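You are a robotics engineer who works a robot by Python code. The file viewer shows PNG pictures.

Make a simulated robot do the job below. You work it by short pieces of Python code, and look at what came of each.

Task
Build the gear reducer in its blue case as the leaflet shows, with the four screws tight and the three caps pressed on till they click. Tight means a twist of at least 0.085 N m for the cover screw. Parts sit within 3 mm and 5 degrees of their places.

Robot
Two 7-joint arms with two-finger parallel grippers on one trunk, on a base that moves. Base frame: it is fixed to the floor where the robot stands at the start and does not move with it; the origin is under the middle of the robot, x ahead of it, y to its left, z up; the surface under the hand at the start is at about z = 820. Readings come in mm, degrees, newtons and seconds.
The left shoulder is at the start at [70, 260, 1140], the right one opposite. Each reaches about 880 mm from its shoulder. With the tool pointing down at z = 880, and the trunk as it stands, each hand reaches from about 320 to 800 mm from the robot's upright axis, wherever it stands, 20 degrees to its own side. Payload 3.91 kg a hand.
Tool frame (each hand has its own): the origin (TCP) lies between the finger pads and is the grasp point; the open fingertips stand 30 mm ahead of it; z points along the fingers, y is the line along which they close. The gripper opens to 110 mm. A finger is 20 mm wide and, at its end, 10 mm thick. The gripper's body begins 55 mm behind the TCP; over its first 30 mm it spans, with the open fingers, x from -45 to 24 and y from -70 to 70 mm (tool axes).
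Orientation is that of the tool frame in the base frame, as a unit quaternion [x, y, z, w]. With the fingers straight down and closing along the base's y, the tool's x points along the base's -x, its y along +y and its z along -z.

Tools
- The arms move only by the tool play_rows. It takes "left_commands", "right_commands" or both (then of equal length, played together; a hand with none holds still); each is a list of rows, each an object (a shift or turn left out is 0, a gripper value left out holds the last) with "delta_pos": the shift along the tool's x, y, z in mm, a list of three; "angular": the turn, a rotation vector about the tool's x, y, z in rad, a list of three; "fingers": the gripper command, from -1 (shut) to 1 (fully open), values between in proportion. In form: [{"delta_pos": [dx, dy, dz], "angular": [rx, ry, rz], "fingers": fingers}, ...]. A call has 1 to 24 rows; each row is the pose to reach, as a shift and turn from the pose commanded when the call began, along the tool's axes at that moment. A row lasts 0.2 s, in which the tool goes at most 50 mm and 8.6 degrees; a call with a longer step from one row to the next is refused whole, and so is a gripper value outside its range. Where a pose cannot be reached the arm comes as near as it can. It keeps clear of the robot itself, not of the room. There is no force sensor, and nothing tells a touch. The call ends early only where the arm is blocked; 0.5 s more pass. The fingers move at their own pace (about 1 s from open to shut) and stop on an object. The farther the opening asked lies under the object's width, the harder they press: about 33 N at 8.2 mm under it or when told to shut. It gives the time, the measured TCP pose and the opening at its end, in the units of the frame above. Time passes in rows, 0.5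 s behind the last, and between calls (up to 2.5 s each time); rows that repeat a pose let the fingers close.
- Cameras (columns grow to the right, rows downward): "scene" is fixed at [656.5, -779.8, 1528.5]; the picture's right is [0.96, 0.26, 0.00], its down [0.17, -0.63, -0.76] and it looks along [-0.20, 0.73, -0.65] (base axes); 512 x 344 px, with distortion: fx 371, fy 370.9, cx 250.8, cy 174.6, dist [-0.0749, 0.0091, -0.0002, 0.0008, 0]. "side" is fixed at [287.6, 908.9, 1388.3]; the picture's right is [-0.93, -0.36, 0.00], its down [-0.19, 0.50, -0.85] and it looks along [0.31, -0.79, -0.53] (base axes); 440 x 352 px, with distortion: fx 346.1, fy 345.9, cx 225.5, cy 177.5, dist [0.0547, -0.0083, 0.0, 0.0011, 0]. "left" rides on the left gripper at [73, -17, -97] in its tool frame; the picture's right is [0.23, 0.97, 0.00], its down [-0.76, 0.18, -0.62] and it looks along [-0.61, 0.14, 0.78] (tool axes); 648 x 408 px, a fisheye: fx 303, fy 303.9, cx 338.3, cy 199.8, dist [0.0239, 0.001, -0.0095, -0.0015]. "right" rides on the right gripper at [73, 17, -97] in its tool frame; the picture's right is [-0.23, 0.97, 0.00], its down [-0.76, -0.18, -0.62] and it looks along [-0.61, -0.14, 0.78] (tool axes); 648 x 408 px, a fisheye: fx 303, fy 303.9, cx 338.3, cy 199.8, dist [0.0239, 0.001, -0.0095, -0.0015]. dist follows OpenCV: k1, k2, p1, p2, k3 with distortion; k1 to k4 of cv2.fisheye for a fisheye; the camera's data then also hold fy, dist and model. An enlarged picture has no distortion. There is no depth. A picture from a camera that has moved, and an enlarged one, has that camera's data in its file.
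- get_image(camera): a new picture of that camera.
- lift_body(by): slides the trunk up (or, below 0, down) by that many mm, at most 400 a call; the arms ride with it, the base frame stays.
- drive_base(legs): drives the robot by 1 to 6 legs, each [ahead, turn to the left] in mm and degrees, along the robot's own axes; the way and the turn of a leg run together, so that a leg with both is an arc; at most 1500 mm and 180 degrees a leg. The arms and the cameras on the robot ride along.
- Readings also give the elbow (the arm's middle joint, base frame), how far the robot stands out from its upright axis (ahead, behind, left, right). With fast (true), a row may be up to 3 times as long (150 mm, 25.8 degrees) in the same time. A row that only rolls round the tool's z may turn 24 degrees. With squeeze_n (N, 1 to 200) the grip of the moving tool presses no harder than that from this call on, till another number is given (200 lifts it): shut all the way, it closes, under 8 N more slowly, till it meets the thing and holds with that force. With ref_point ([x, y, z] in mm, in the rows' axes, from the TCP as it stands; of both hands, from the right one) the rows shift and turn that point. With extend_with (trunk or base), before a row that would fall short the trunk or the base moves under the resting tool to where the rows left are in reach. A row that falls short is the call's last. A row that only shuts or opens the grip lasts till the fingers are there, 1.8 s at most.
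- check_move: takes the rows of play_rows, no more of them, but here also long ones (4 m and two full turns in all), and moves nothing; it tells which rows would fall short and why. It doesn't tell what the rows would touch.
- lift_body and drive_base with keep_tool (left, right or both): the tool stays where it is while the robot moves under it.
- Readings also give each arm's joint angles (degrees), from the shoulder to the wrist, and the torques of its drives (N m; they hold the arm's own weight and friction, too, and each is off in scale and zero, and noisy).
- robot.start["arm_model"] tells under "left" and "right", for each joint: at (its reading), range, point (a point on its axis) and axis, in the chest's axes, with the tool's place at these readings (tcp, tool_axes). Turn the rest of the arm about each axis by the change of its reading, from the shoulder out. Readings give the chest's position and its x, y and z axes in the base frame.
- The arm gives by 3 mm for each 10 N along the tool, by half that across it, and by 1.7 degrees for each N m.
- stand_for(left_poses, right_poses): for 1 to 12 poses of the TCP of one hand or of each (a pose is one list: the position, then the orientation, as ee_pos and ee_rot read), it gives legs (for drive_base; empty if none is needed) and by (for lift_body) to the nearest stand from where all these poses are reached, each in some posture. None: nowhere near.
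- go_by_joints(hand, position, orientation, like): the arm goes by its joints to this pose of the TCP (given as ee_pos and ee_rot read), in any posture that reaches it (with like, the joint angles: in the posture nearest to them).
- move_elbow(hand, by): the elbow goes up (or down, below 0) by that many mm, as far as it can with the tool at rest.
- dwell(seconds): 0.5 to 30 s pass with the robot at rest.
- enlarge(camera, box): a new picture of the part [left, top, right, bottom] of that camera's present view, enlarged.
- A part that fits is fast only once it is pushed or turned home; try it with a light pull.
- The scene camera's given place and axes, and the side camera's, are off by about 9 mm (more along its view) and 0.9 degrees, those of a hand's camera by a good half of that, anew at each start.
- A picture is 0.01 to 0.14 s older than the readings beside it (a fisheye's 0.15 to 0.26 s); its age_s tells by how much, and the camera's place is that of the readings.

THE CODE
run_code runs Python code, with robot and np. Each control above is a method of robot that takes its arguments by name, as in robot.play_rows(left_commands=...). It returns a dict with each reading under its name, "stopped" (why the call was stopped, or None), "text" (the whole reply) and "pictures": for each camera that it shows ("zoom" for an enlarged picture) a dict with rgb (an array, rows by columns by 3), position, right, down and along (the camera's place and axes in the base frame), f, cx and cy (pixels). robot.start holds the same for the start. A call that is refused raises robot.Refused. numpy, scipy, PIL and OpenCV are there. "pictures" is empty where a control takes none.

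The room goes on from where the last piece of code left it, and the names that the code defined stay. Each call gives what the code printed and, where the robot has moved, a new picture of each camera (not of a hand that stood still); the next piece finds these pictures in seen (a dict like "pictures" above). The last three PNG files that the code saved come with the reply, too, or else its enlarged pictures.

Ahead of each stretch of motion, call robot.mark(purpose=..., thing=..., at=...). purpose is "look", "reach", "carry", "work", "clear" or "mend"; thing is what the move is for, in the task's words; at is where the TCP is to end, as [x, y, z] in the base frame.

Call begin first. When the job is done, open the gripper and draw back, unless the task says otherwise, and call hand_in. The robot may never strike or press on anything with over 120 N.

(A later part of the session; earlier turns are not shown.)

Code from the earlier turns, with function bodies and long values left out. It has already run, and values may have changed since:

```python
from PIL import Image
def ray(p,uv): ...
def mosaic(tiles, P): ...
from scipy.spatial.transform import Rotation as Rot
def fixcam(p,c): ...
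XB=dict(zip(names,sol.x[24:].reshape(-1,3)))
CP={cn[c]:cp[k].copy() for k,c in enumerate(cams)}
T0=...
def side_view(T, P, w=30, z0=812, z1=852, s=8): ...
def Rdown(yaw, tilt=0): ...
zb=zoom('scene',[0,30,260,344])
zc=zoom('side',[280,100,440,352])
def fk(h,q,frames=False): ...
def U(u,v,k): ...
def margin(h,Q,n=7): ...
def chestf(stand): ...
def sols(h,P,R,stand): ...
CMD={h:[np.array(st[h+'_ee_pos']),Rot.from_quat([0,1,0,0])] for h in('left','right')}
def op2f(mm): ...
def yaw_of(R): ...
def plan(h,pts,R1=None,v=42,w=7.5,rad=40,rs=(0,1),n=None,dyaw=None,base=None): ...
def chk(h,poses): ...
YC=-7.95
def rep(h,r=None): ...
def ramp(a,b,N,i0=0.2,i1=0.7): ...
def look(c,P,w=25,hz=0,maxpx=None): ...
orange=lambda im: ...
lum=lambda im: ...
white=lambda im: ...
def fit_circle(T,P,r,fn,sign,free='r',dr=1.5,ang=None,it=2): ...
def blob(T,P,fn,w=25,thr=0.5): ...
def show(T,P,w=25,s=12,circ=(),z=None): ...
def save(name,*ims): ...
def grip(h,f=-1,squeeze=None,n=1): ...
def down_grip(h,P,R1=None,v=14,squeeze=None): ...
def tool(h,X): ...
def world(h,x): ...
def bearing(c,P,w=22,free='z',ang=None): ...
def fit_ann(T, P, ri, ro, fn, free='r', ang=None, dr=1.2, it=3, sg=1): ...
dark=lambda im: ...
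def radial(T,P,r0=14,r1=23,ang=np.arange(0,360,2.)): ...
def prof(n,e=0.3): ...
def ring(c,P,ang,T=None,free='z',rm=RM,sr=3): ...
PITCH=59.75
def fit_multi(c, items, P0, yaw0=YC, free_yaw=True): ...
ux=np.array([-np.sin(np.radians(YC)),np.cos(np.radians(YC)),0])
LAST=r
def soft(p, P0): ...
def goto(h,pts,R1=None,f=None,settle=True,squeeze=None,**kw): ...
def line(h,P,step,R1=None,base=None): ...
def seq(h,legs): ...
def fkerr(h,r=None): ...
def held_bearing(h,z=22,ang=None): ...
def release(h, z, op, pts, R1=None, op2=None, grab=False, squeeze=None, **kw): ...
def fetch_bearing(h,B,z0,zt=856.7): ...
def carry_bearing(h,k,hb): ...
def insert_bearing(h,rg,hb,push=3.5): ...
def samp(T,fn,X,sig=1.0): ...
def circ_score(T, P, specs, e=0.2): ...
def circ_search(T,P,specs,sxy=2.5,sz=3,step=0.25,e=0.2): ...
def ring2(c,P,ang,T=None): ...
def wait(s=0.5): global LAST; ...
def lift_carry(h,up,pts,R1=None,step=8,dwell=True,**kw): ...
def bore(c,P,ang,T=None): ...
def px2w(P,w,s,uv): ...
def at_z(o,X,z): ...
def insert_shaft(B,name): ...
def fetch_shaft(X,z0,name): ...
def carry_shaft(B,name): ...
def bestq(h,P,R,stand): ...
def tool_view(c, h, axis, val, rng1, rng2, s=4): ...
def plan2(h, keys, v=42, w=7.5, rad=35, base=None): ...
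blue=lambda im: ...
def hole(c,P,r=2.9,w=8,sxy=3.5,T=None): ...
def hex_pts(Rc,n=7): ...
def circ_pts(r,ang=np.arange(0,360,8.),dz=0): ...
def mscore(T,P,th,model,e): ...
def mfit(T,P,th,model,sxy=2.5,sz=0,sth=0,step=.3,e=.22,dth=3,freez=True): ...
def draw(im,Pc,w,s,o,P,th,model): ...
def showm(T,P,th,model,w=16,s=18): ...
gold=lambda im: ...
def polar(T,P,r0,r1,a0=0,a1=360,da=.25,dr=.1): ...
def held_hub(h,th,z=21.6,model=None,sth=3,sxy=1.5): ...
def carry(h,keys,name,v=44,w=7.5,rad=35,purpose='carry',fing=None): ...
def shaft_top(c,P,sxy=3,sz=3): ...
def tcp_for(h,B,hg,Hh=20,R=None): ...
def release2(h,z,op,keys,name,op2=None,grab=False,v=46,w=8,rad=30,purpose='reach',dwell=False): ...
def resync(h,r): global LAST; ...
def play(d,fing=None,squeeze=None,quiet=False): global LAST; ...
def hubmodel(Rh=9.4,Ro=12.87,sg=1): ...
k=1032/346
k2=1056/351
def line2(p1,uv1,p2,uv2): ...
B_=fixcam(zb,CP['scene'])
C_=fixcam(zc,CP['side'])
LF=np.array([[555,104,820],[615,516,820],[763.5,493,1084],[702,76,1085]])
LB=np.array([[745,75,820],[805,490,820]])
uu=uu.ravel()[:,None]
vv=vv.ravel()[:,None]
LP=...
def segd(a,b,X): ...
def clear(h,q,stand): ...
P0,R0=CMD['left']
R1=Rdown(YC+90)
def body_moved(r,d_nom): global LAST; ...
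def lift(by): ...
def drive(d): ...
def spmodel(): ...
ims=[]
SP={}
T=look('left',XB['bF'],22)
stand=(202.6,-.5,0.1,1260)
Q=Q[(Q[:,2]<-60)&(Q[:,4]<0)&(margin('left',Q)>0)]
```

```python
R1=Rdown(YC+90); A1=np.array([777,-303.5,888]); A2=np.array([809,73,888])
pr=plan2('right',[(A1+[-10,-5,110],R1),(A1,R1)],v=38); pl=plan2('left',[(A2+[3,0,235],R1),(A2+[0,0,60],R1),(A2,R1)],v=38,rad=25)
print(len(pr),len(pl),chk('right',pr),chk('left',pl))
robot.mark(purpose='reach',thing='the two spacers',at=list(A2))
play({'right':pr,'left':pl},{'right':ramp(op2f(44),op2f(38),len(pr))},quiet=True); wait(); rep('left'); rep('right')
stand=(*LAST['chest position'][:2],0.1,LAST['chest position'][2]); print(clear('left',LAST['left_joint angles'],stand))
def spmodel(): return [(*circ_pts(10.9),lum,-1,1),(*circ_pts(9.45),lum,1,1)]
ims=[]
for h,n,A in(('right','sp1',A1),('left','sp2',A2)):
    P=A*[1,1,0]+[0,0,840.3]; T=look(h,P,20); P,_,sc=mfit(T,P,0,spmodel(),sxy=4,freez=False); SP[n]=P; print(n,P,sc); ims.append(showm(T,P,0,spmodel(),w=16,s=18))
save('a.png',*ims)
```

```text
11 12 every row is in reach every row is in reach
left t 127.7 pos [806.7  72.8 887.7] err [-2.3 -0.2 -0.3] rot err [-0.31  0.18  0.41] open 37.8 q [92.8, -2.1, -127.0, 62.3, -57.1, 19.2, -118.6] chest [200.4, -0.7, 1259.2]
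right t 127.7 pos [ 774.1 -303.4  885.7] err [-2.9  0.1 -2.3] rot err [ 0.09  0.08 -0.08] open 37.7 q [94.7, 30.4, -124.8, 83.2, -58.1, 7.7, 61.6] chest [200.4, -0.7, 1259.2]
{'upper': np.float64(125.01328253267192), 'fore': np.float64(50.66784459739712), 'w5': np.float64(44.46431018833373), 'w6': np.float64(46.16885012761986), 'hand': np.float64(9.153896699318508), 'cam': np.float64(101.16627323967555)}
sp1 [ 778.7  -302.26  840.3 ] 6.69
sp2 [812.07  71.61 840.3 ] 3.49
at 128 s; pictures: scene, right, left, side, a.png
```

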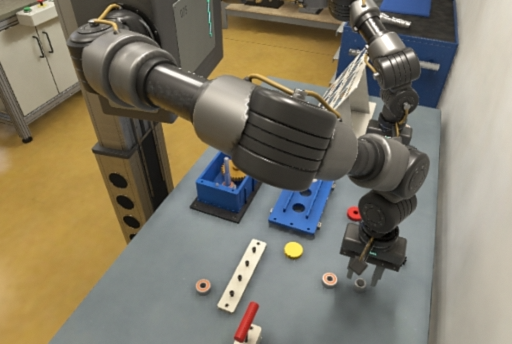

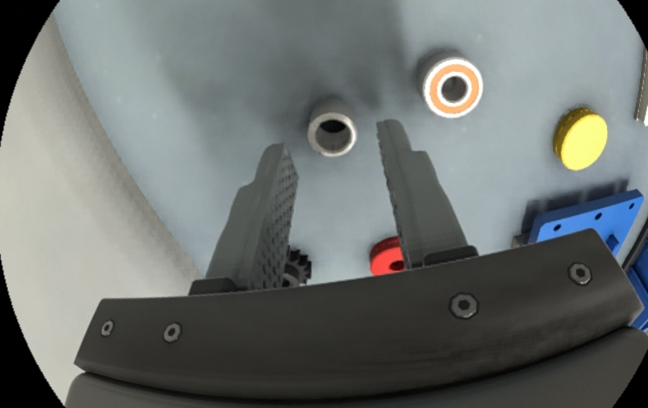

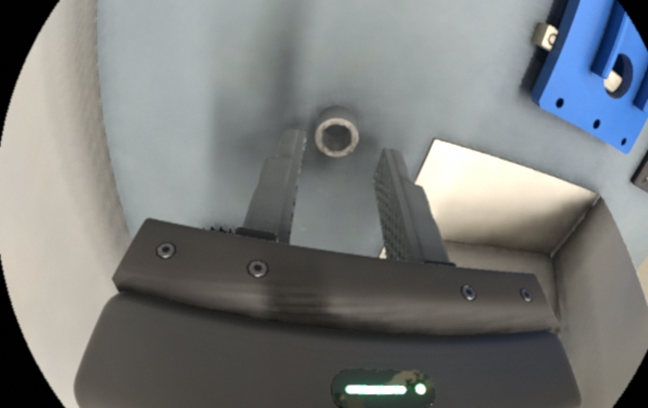

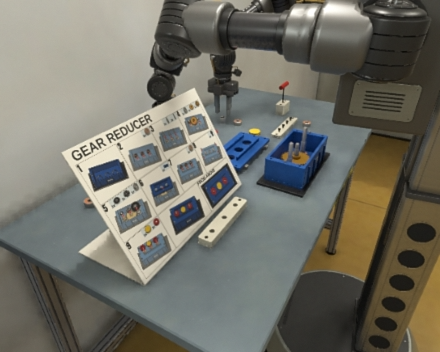

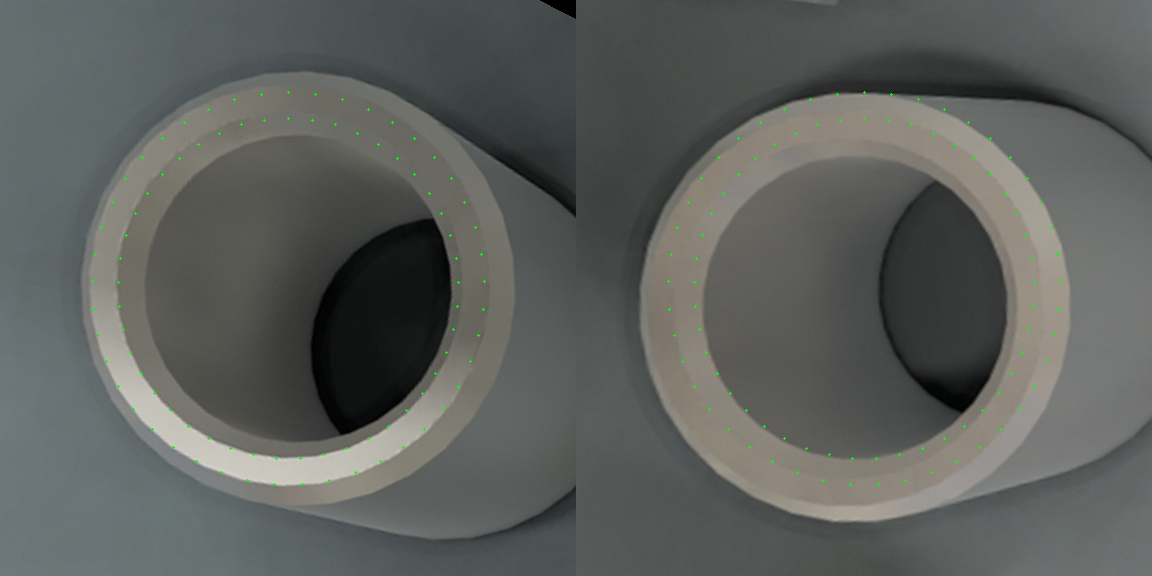

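```python
def spmodel(): return [(*circ_pts(11.95,dz=-1),lum,-1,1),(*circ_pts(8.44,dz=-1),lum,1,1)]
ims=[]
for h,n in(('right','sp1'),('left','sp2')):
    P=SP[n]; T=look(h,P,20); P,_,sc=mfit(T,P,0,spmodel(),sxy=2,sz=3); SP[n]=P; print(n,P,sc)
G1=SP['sp1']*[1,1,0]+[0,0,SP['sp1'][2]+21]; G2=SP['sp2']*[1,1,0]+[0,0,SP['sp2'][2]+21]
assert 858.5<G1[2]<865 and 858.5<G2[2]<865
robot.mark(purpose='reach',thing='the two spacers',at=list(G2))
pr=plan('right',[G1],v=12); pl=plan('left',[G2],v=12)
play({'right':pr,'left':pl},quiet=True)
play({'right':[pr[-1]],'left':[pl[-1]]},{'right':[-1],'left':[-1]})
HS={}
for h in('right','left'):
    P=world(h,[0,0,21]); T=look(h,P,20); P,_,sc=mfit(T,P,0,spmodel(),sxy=2,sz=3); HS[h]=tool(h,P); print(h,HS[h],sc); ims.append(showm(T,P,0,spmodel(),w=16,s=18))
save('a.png',*ims)
```

```text
sp1 [ 778.5  -303.25  842.25] 10.45
sp2 [811.    72.24 841.1 ] 13.06
right t 129.6 pos [ 776.1 -302.5  863.1] err [-2.4  0.7 -0.1] rot err [ 0.08 -0.09  0.08] open 22.7 q [91.8, 29.4, -124.9, 80.4, -56.4, 7.0, 60.4] chest [200.3, -0.7, 1259.3]
left t 129.6 pos [808.7  69.8 861.5] err [-2.3 -2.4 -0.6] rot err [-0.31  0.18  0.41] open 22.9 q [89.6, -3.8, -128.8, 57.9, -55.5, 19.4, -119.9] chest [200.3, -0.7, 1259.3]
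right [ 0.74 -0.07 22.58] 6.74
left [-0.83 -0.01 20.12] 9.15
at 130 s; pictures: scene, right, left, side, a.png
```

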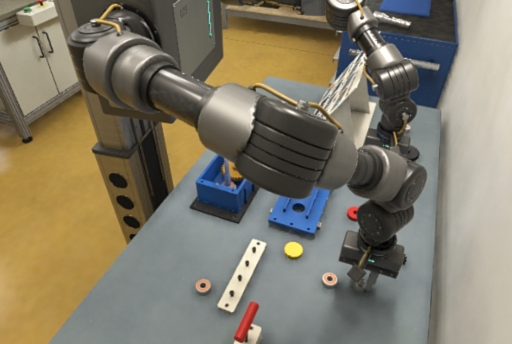

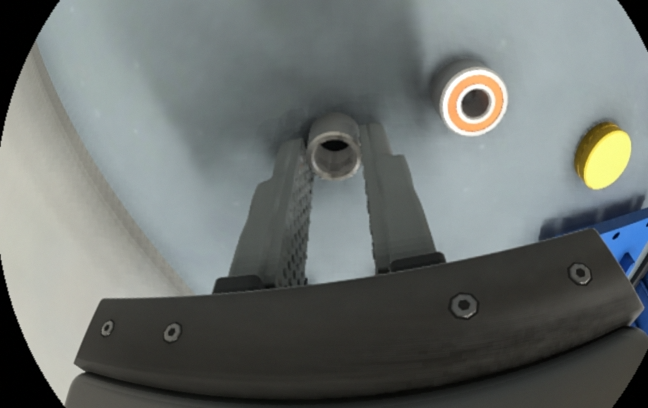

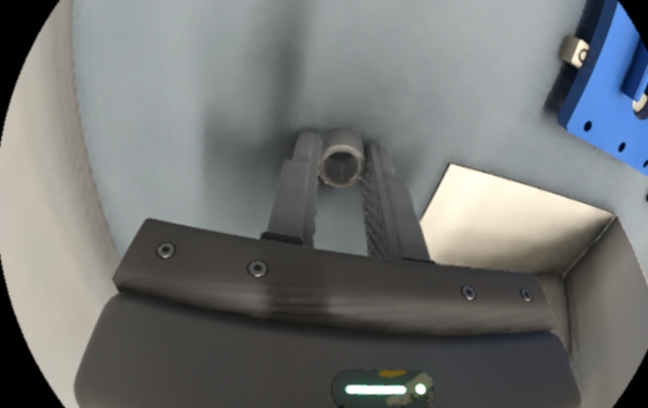

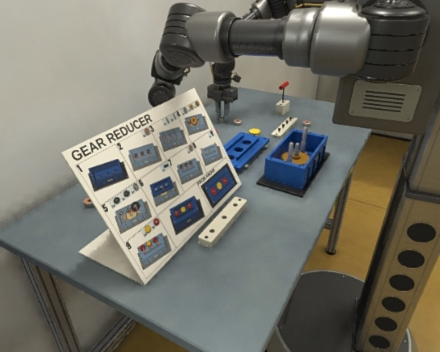

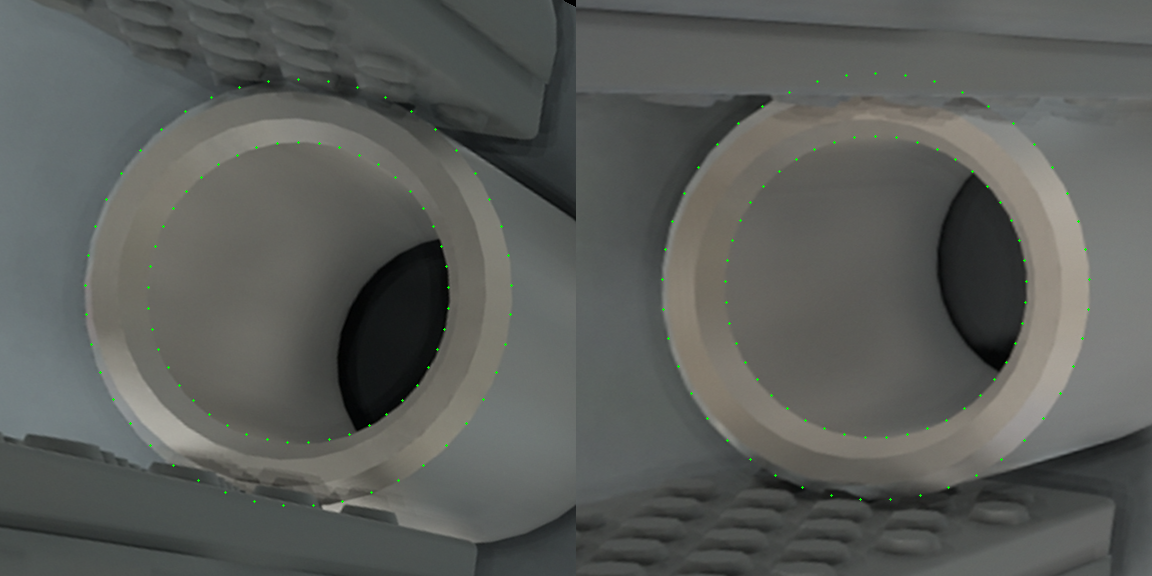

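```python
Pl=CMD['left'][0]; Pr=CMD['right'][0]
pl=plan2('left',[([Pl[0],Pl[1],1130],R1),([Pl[0]-25,Pl[1],1160],R1)],v=40,rad=25); pr=plan2('right',[([Pr[0],Pr[1],940],R1),([680,-230,1040],R1)],v=32)
print(len(pl),len(pr),chk('left',pl),chk('right',pr))
robot.mark(purpose='carry',thing='the two spacers to the case',at=[420.5,-96.5,992])
play({'left':pl,'right':pr}); drive(-200)
tg=tcp_for('right',[420.4,-96.5,940.8+8],HS['right'],21,R=R1)
carry('right',[([tg[0]+10,tg[1]-25,1020],R1),(tg,R1)],'spacer to the right shaft',v=36)
hF,T1=hole('right',XB['csFR'],3.05,w=9,sxy=5); hN,T2=hole('right',XB['csNR'],3.05,w=9,sxy=5); print(hF,hN,np.linalg.norm(hF[0]-hN[0]),(hF[0]+hN[0])/2+ux*57.9)
print(world('right',HS['right']))
Pm=np.array([420.4,-96.5,940.6])
save('a.png',*[side_view(look(c,Pm-[0,0,90],25,hz=125,maxpx=70),Pm,w=25,z0=850,z1=975,s=6) for c in('scene','side')],look('right',Pm-[0,0,50],25,hz=80)[0]['rgb'])
```

```text
12 11 every row is in reach every row is in reach
left t 132.5 pos [ 783.6   71.7 1160.7] err [-2.4 -0.5  0.7] rot err [-0.3   0.35  0.41] open 22.9 q [121.6, 1.1, -118.9, 73.3, -72.4, 38.5, -117.7] chest [200.6, -0.6, 1259.6]
right t 132.5 pos [ 677.2 -230.4 1040.1] err [-2.8 -0.4  0.1] rot err [ 0.16 -0.01  0.08] open 22.4 q [112.1, 32.5, -114.7, 116.3, -70.7, 11.2, 89.6] chest [200.6, -0.6, 1259.6]
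left by chest [ 586.72   73.2  1160.1 ] read [ 584.4   72.1 1160. ] -> [ 585.56   72.65 1160.  ] turn 0.14323836829007436
right by chest [ 481.47 -229.3  1040.1 ] read [ 478.7 -230.6 1039.3] -> [ 480.09 -229.95 1040.  ] turn 0.14323836829007436
[-0.1, 2.0, -0.0] None
right t 137.1 pos [416.4 -97.2 991.2] err [-4.  -1.4 -1.2] rot err [ 0.16 -0.01  0.08] open 22.4 q [104.2, 12.9, -110.4, 120.8, -68.2, 3.3, 114.0] chest [0.1, -0.7, 1262.2]
(array([ 458.08, -160.34,  897.63]), np.float64(3.0876200907484286), 0.0010235125975512904, 120) (array([ 374.72, -147.89,  897.64]), np.float64(3.0727026267824633), 0.0009332568657305362, 120) 84.2831364261308 [424.41 -96.77 897.64]
[420.4 -96.5 969.8]
at 137 s; pictures: scene, right, left, side, a.png
```

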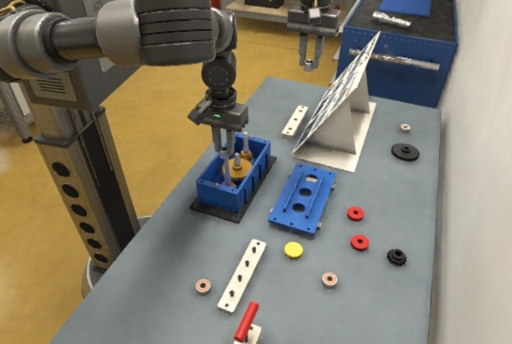

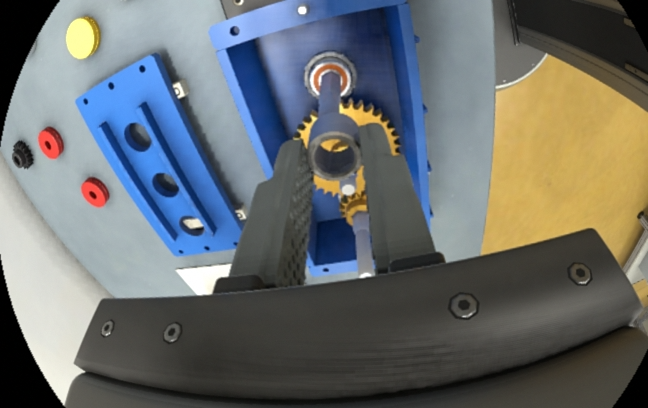

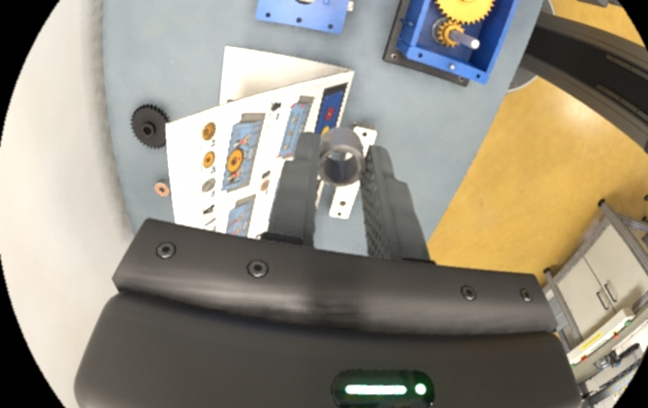

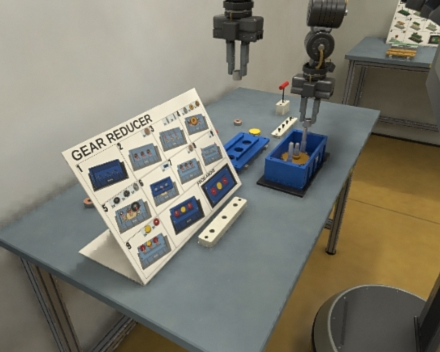

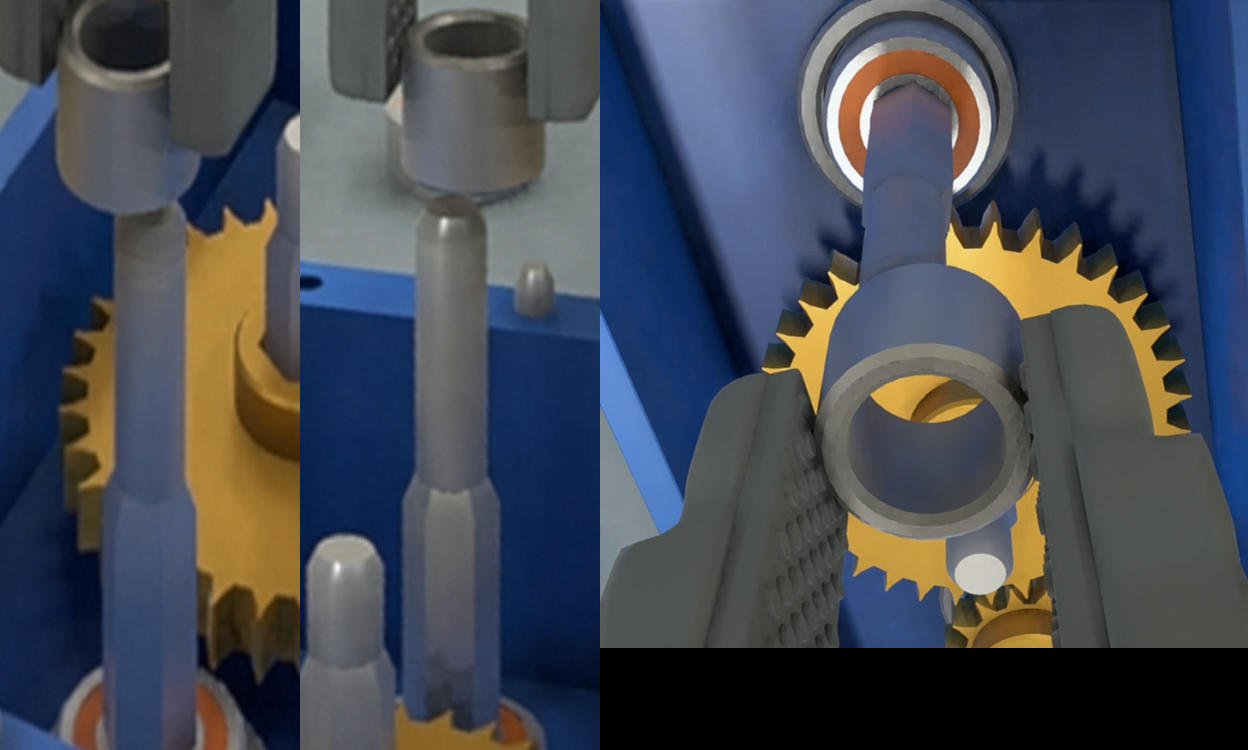

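```python
def rebase(h,d): CMD[h][0]=CMD[h][0]+np.array(d,float)
Sx=np.array([424.3,-96.5]); d=np.array([-3.7,-.3,-1.0]); rebase('right',d); Sx=list(Sx+d[:2]); rebase('left',[-2,-.5,0])
def slide(h,Sx,hg,Hh,name,ztop=940.8,zend=886,R1=None):
    R1=R1 or CMD[h][1]; f=lambda z:tcp_for(h,list(Sx)+[z],hg,Hh,R=R1)
    robot.mark(purpose='work',thing=name,at=list(f(zend)))
    legs=[(f(ztop+3.5),4,R1),(f(ztop-5),4.3)]+([(f(899),9)] if ztop>915 else [(f(899),4)])+[(f(886),3.3)]
    play({h:seq(h,legs)}); e=fkerr(h); print(e); return (e[2]+LAST[h+'_ee_pos'][2]-CMD[h][0][2])/2
e=slide('right',Sx,HS['right'],21,'spacer onto the right shaft')
if e<2.5:
    f=lambda z:tcp_for('right',Sx+[z],HS['right'],21)
    play({'right':seq('right',[(f(858),7),(f(851),3.5)])}); wait(); print(fkerr('right'))
    hF,T1=hole('right',XB['csFR']-[0,0,2],3.05,w=9,sxy=5); hN,T2=hole('right',XB['csNR']-[0,0,2],3.05,w=9,sxy=5); print(hF,hN,np.linalg.norm(hF[0]-hN[0]))
    save('a.png',look('right',world('right',HS['right'])-[0,0,25],25,hz=30)[0]['rgb'])
```

```text
right t 140.0 pos [422.7 -96.7 930.7] err [ 2.1 -0.6  1.1] rot err [ 0.16 -0.01  0.08] open 22.4 q [96.6, 11.9, -114.2, 115.7, -66.5, -3.9, 109.5] chest [0.0, -0.7, 1262.2]
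[ 1.19 -0.28  1.9 ]
right t 141.6 pos [421.4 -96.3 897.5] err [ 0.8 -0.2  2.9] rot err [ 0.08 -0.09  0.08] open 22.4 q [92.6, 11.0, -117.0, 112.4, -64.2, -7.5, 107.0] chest [-0.9, 0.7, 1264.2]
[0.76 1.83 2.98]
(array([ 452.01, -160.44,  895.63]), np.float64(3.0570020075559943), 6.8833827526759706e-15, 120) (array([ 369.55, -148.13,  895.64]), np.float64(3.050101061777848), 0.0007599498299273311, 92) 83.37465831957314
at 142 s; pictures: scene, right, side, a.png
```

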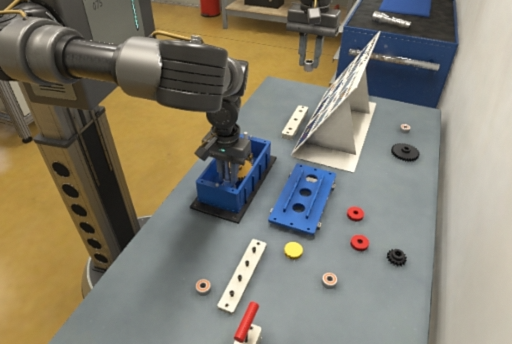

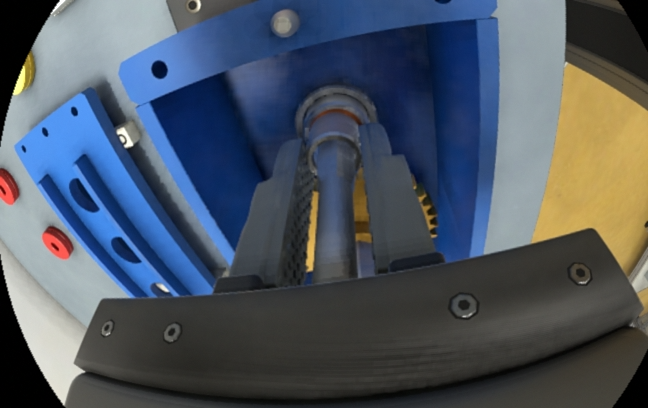

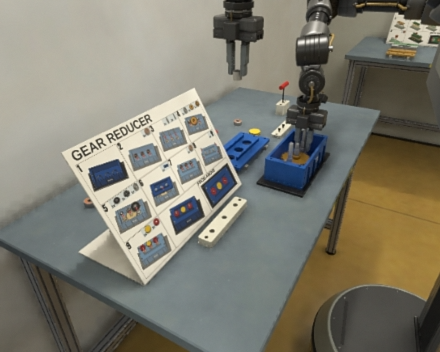

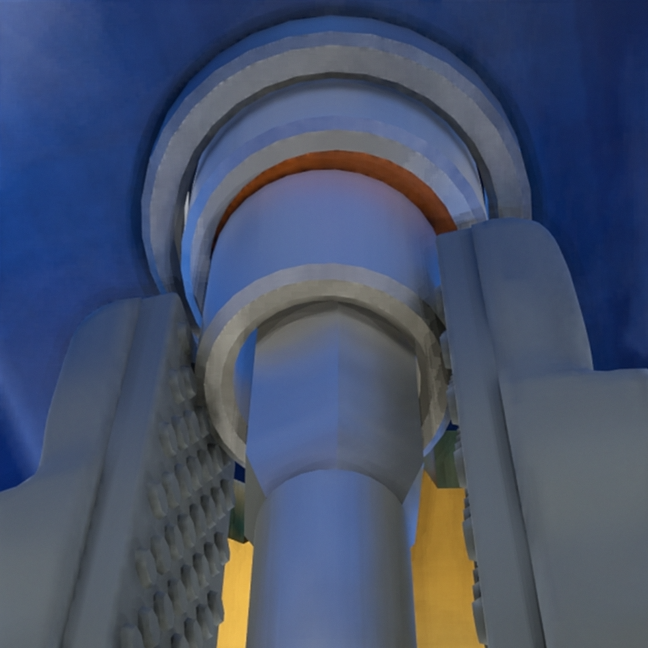

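```python
P0,R0=CMD['right']; Pn=P0+[0,0,2.3]
pr=[(Pn,R0)]*2+plan2('right',[([P0[0],P0[1],1000],R0),([590,-235,1040],R1)],base=(Pn,R0),rad=30)
tg=tcp_for('left',[437.4,21.8,940.8+8],HS['left'],21,R=R1)
pl=[tuple(CMD['left'])]*8+plan2('left',[(tg+[25,10,70],R1),(tg,R1)],v=36)
print(len(pr),len(pl),chk('left',pl[-1:]),chk('right',pr))
robot.mark(purpose='carry',thing='second spacer to the left shaft (right hand draws back)',at=list(tg))
play({'right':pr,'left':pl},{'right':[None,op2f(36)]},quiet=True); wait(); rep('left'); rep('right')
qM,s,im2=shaft_top('left',[429,-37.3,911.7],sxy=4); print('M top',qM,s,qM+ux*PITCH,world('left',HS['left']))
Pm=np.array([437.3,21.6,940.6])
save('a.png',im2,*[side_view(look(c,Pm-[0,0,90],25,hz=125,maxpx=70),Pm,w=25,z0=850,z1=975,s=6) for c in('scene','side')])
```

```text
14 18 left hand would fall short: row 1 (row 1: the arm would meet the other arm; short by 60.0 mm and 0.0 degrees; the last pose is in reach with the trunk moved by 100.0 mm; with extend_with the robot looks for a place from which the rows are in reach) every row is in reach
left t 146.7 pos [436.9  19.9 990.4] err [-0.4 -1.1  0.5] rot err [-0.31  0.18  0.41] open 22.9 q [106.3, 0.5, -113.3, 107.5, -63.0, 9.0, -82.0] chest [-0.7, 0.5, 1260.3]
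right t 146.7 pos [ 591.4 -235.2 1040. ] err [ 1.4 -0.2  0. ] rot err [ 0.08 -0.09  0.08] open 36.2 q [109.8, 23.7, -119.6, 85.5, -69.9, 19.6, 68.6] chest [-0.7, 0.5, 1260.3]
M top [429.91 -35.83 911.14] 10.57 [438.17  23.34 911.14] [437.4  21.8 969.8]
at 147 s; pictures: scene, right, left, side, a.png
```

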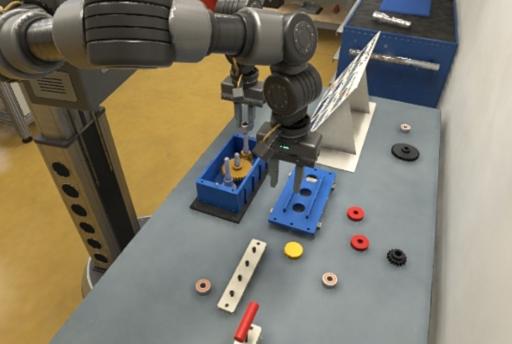

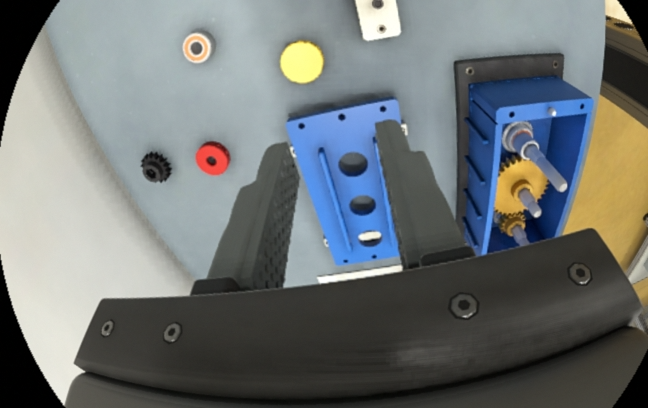

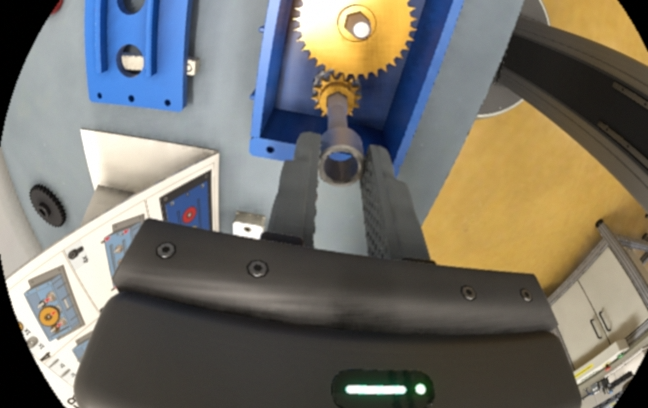

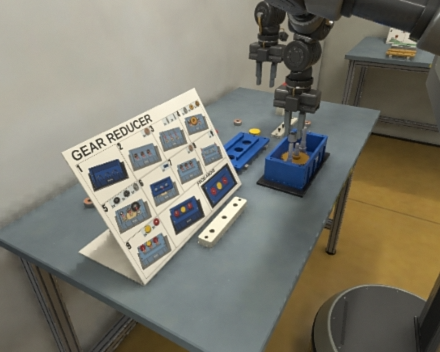

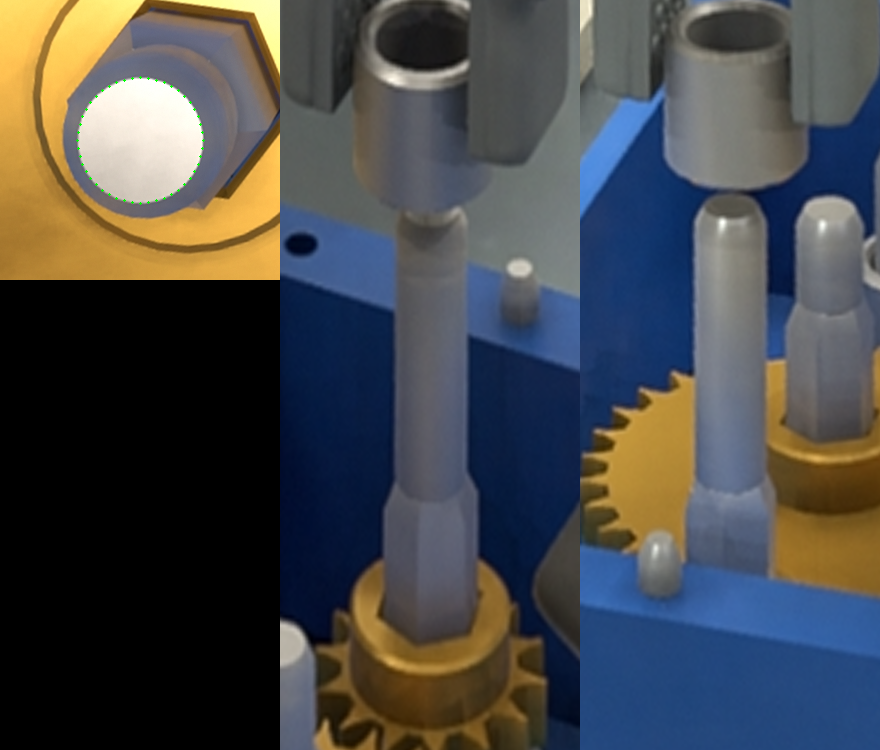

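```python
Sx=[438.2,23.0]
e=slide('left',Sx,HS['left'],21,'spacer onto the left shaft')
if e<2.5:
    f=lambda z:tcp_for('left',Sx+[z],HS['left'],21)
    play({'left':seq('left',[(f(872.2),3.5)])}); wait(); print(fkerr('left'))
qM,s,im2=shaft_top('left',[429.7,-36.3,909],sxy=3); print('M top',qM,s,'spacer top below M top',qM[2]-world('left',HS['left'])[2])
T=look('right',XB['kSm'],24); m=[(*hex_pts(9.4),lum,0,1),(*circ_pts(12.87),lum,0,.7)]
save('a.png',look('left',world('left',HS['left'])-[0,0,25],25,hz=30)[0]['rgb'],np.clip(show(T,XB['kSm'],w=20,s=16)*2.,0,255).astype(np.uint8))
```

```text
left t 149.6 pos [437.6  19.8 928.9] err [-0.5 -2.4  1.8] rot err [-0.31  0.18  0.41] open 22.9 q [99.9, -1.1, -118.4, 104.0, -59.8, 3.2, -84.3] chest [0.6, -0.8, 1258.9]
[-0.5  -1.58  0.61]
left t 150.7 pos [437.6  20.5 917.1] err [-0.5 -1.7  3.8] rot err [-0.24  0.1   0.41] open 22.9 q [98.5, -1.4, -119.2, 102.9, -59.3, 2.2, -85.1] chest [-0.5, -0.1, 1260.3]
[-0.39 -1.96  4.49]
M top [429.47 -35.87 907.73] 6.71 spacer top below M top 14.525923218747835
at 151 s; pictures: scene, left, side, a.png
```

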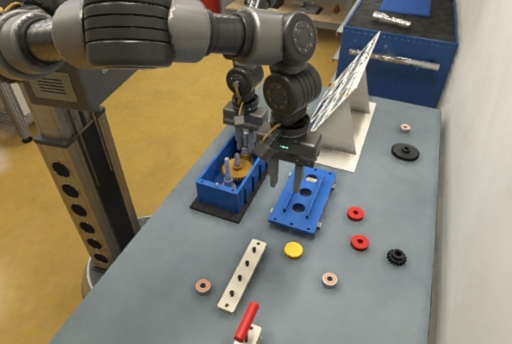

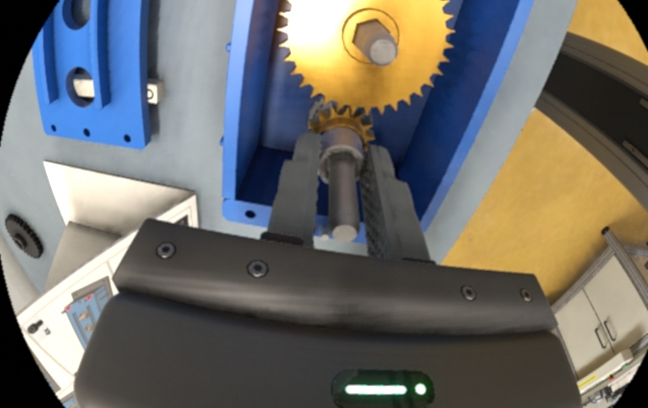

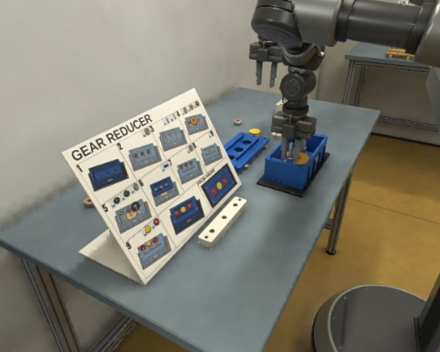

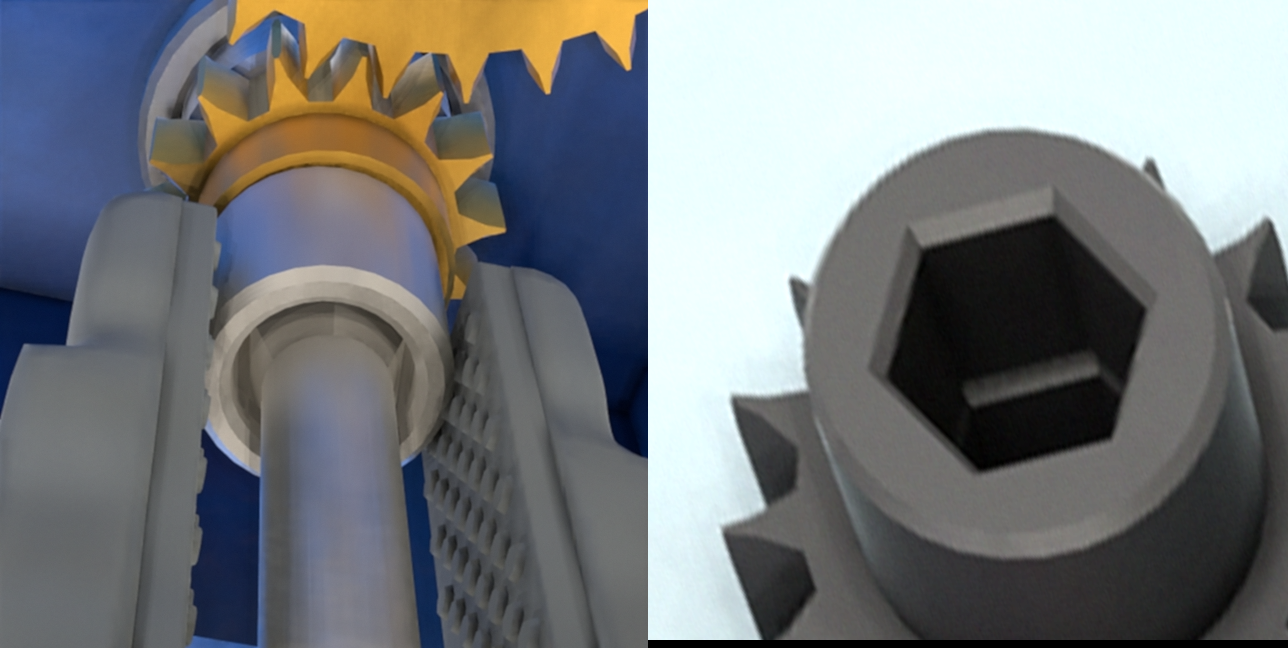

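```python
P0,R0=CMD['left']
release2('left',P0[2]+3,36,[([P0[0],P0[1],1010],R0),([550,150,1140],R0),([620,205,1168],R0)],'second spacer',op2=42,purpose='clear')
def body_moved(r,d_nom):
    global LAST
    old=LAST; LAST=r
    Ro=np.array(old['chest axes']).T; Rn=np.array(r['chest axes']).T
    dy=np.arctan2(Rn[1,0],Rn[0,0])-np.arctan2(Ro[1,0],Ro[0,0]); D=Rot.from_euler('z',dy)
    for h in CMD:
        a=np.array(r['chest position'])+D.apply(CMD[h][0]-np.array(old['chest position']))
        b=np.array(r[h+'_ee_pos']); P=.35*a+.65*b; P[2]=CMD[h][0][2]+d_nom[2]
        print(h,'by chest',a,'read',b,'->',P,'turn',round(np.degrees(dy),2))
        CMD[h]=[P,D*CMD[h][1]]
    print(r['robot x, y, heading'],r['stopped'])
robot.mark(purpose='reach',thing='the two black gears',at=[870,205,1168])
drive(250); rep('left'); rep('right')
```

```text
left t 154.6 pos [ 618.4  204.6 1169.1] err [-1.6 -0.4  1.1] rot err [-0.21  0.42  0.25] open 41.9 q [123.7, 11.3, -129.6, 70.9, -71.2, 41.8, -133.1] chest [0.4, 0.3, 1261.1]
left by chest [ 872.17  203.98 1168.5 ] read [ 871.7  204.6 1169.8] -> [ 871.86  204.38 1168.  ] turn -0.1
right by chest [ 841.38 -235.96 1040.5 ] read [ 842.2 -234.6 1041.7] -> [ 841.91 -235.08 1040.  ] turn -0.1
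[253.7, -3.6, 0.1] None
left t 156.7 pos [ 871.7  204.6 1169.8] err [-0.2  0.2  1.8] rot err [0.01 0.16 0.35] open 41.9 q [123.8, 11.3, -129.5, 71.0, -71.2, 41.6, -133.0] chest [252.2, 0.4, 1261.6]
right t 156.7 pos [ 842.2 -234.6 1041.7] err [0.3 0.5 1.7] rot err [ 0.06 -0.25  0.19] open 36.2 q [109.8, 23.7, -119.6, 85.5, -69.9, 19.6, 68.6] chest [252.2, 0.4, 1261.6]
at 157 s; pictures: scene, right, left, side
```

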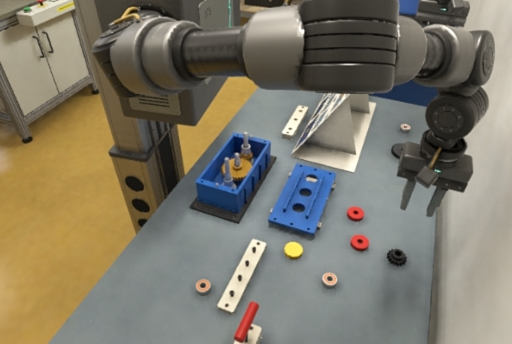

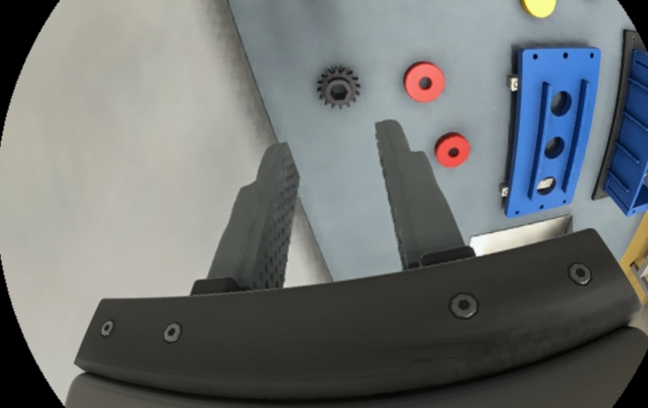

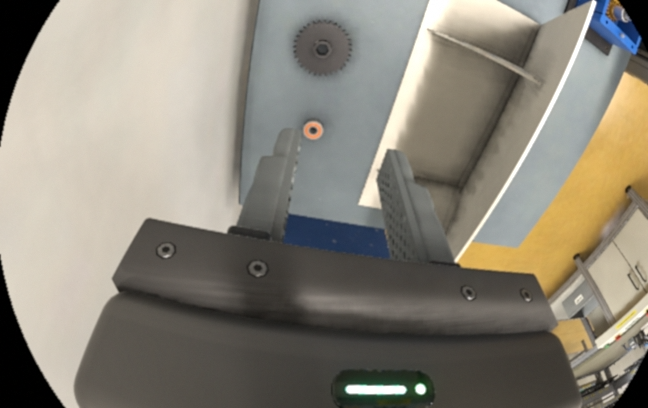

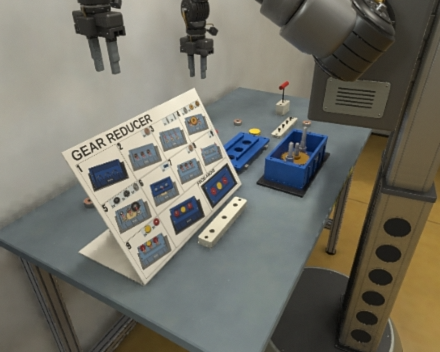

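```python
def rerot(h,dg): CMD[h][1]=Rot.from_rotvec(np.radians(dg))*CMD[h][1]
rerot('left',[-.15,.22,.33])
R1=Rdown(YC+90); A1=np.array([855.5,-207.5,888]); A2=np.array([894,208,886])
pr=plan2('right',[(A1+[-2,-3,70],R1),(A1,R1)],v=30); pl=plan2('left',[(A2+[0,0,200],R1),(A2,R1)],v=38,rad=25)
print(len(pr),len(pl),chk('right',pr),chk('left',pl))
robot.mark(purpose='reach',thing='the two black gears',at=list(A2))
play({'right':pr,'left':pl},{'right':ramp(op2f(36),op2f(42),len(pr))},quiet=True); wait(); rep('left'); rep('right')
stand=(*LAST['chest position'][:2],0.1,LAST['chest position'][2]); print({a:int(b) for a,b in clear('left',LAST['left_joint angles'],stand).items()})
llum=lambda im:60*np.log(im.mean(-1)+12)
def kmodel(): return [(*hex_pts(9.4),llum,0,1),(*circ_pts(12.87),llum,0,.7),(hex_pts(8.3)[0]-[0,0,1],hex_pts(8.3)[1],llum,0,.7)]
def br(im,g=2.2): return np.clip(im*g,0,255).astype(np.uint8)
ims=[]; KH={}
for h,n,A,th,z in(('right','kSm',A1,-15.4,840.7),('left','kBig',A2,-1.2,838.7)):
    P=A*[1,1,0]+[0,0,z]; T=look(h,P,20); P,t,sc=mfit(T,P,th,kmodel(),sxy=3,sz=1.5); KH[n]=(P,t); print(n,P,t,sc); ims.append(br(showm(T,P,t,kmodel())))
save('a.png',*ims)
```

```text
8 12 every row is in reach every row is in reach
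left t 159.8 pos [894.6 208.6 888.1] err [0.6 0.6 2.1] rot err [-0.09 -0.08  0.25] open 41.9 q [91.7, 11.0, -126.5, 59.1, -58.7, 19.1, -134.9] chest [254.1, 1.1, 1263.1]
right t 159.8 pos [ 859.9 -207.8  889.1] err [ 4.4 -0.3  1.1] rot err [ 0.16 -0.01  0.16] open 41.4 q [92.7, 16.8, -123.2, 72.7, -59.3, 11.8, 66.3] chest [254.1, 1.1, 1263.1]
{'upper': 110, 'fore': 83, 'w5': 108, 'w6': 109, 'hand': 76, 'cam': 144}
kSm [ 852.82 -205.69  841.36] -15.75 4.74
kBig [892.05 206.27 839.08] -0.18 8.06
at 160 s; pictures: scene, right, left, side, a.png
```

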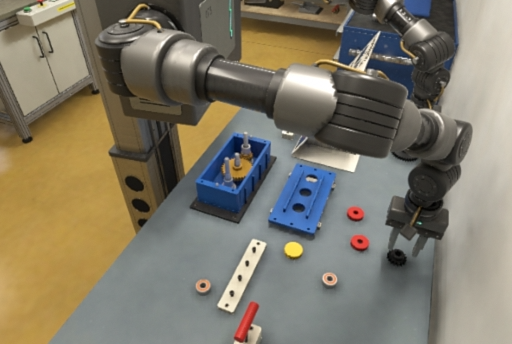

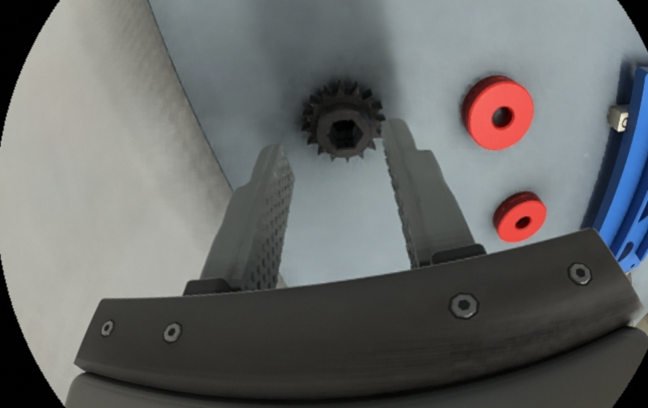

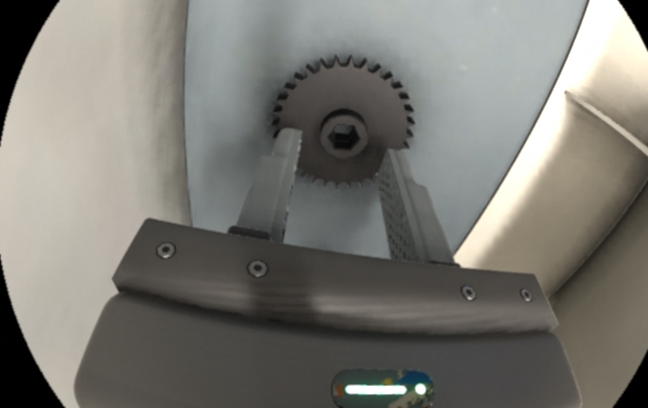

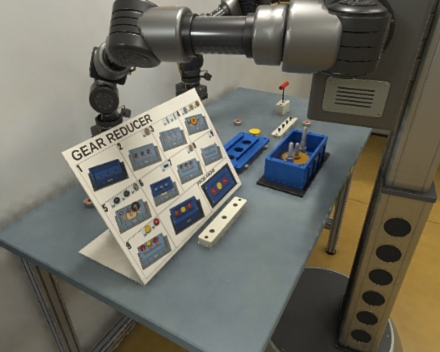

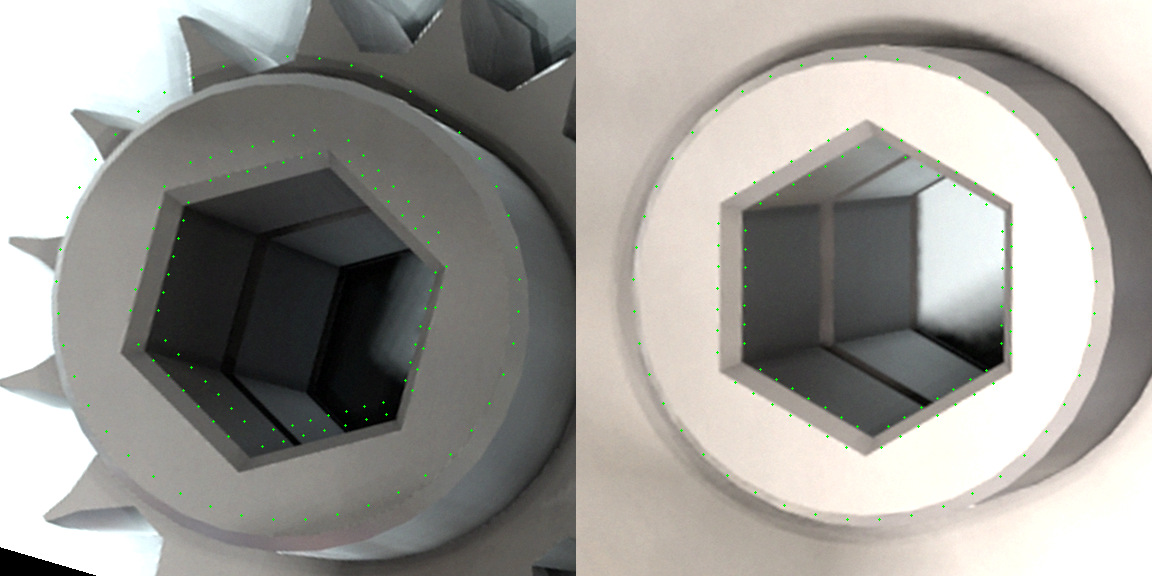

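```python
P=KH['kSm'][0]+[-1.3,.2,0]; T=look('right',P,20); P,t,sc=mfit(T,P,-15.5,kmodel(),sxy=1,sz=1.5); KH['kSm']=(P,t); print(P,t,sc)
def tooth_phase(c,C,N,r,ang,T=None):
    T=T or look(c,C,r+6,maxpx=140); a=np.radians(ang)
    im=np.mean([llum(mosaic(T,(np.array(C)+np.c_[rr*np.cos(a),rr*np.sin(a),0*a])[None]).astype(float))[0] for rr in(r-.5,r,r+.5)],0)
    z=((im-im.mean())*np.hanning(len(a))*np.exp(1j*N*a)).sum(); return np.degrees(np.angle(z))/N%(360/N),T
Ts=look('right',P-[0,0,10],26); Tb=look('left',KH['kBig'][0]-[0,0,10],46,maxpx=140)
Image.fromarray(np.vstack([br(polar(Ts,P-[0,0,10],14,26)),br(polar(Tb,KH['kBig'][0]-[0,0,10],35,46))])).save('b.png')
G1=P+[0,0,21.7]; G2=KH['kBig'][0]+[0,0,21.5]
assert 860.5<G1[2]<865 and 858.5<G2[2]<863
robot.mark(purpose='reach',thing='the two black gears',at=list(G2))
pr=plan('right',[G1],v=12); pl=plan('left',[G2],v=12)
play({'right':pr,'left':pl},quiet=True)
play({'right':[pr[-1]],'left':[pl[-1]]},{'right':[-1],'left':[-1]})
ims=[]; HG={}
for h,n in(('right','kSm'),('left','kBig')):
    hg,t,sc,im=held_hub(h,KH[n][1],z=22,model=kmodel(),sxy=2); HG[h]=(hg,t-yaw_of(CMD[h][1])); print(h,hg,t,sc); ims.append(br(im))
save('a.png',*ims)
```

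```text
[ 851.61 -205.54  841.71] -15.11 7.12
right t 162.0 pos [ 855.6 -205.4  864.5] err [4.  0.1 1.1] rot err [ 0.16 -0.01  0.16] open 26.3 q [90.0, 16.2, -123.4, 71.3, -57.9, 10.3, 66.0] chest [254.0, 1.1, 1263.1]
left t 162.0 pos [892.9 206.9 862.1] err [0.9 0.6 1.5] rot err [-0.09 -0.08  0.25] open 26.4 q [88.8, 10.1, -127.2, 56.7, -56.8, 18.4, -135.2] chest [254.0, 1.1, 1263.1]
right [-0.2  -0.11 23.07] -16.21 6.72
left [ 0.34 -0.04 20.79] 0.06 8.41
at 162 s; pictures: scene, right, left, side, b.png, a.png
```

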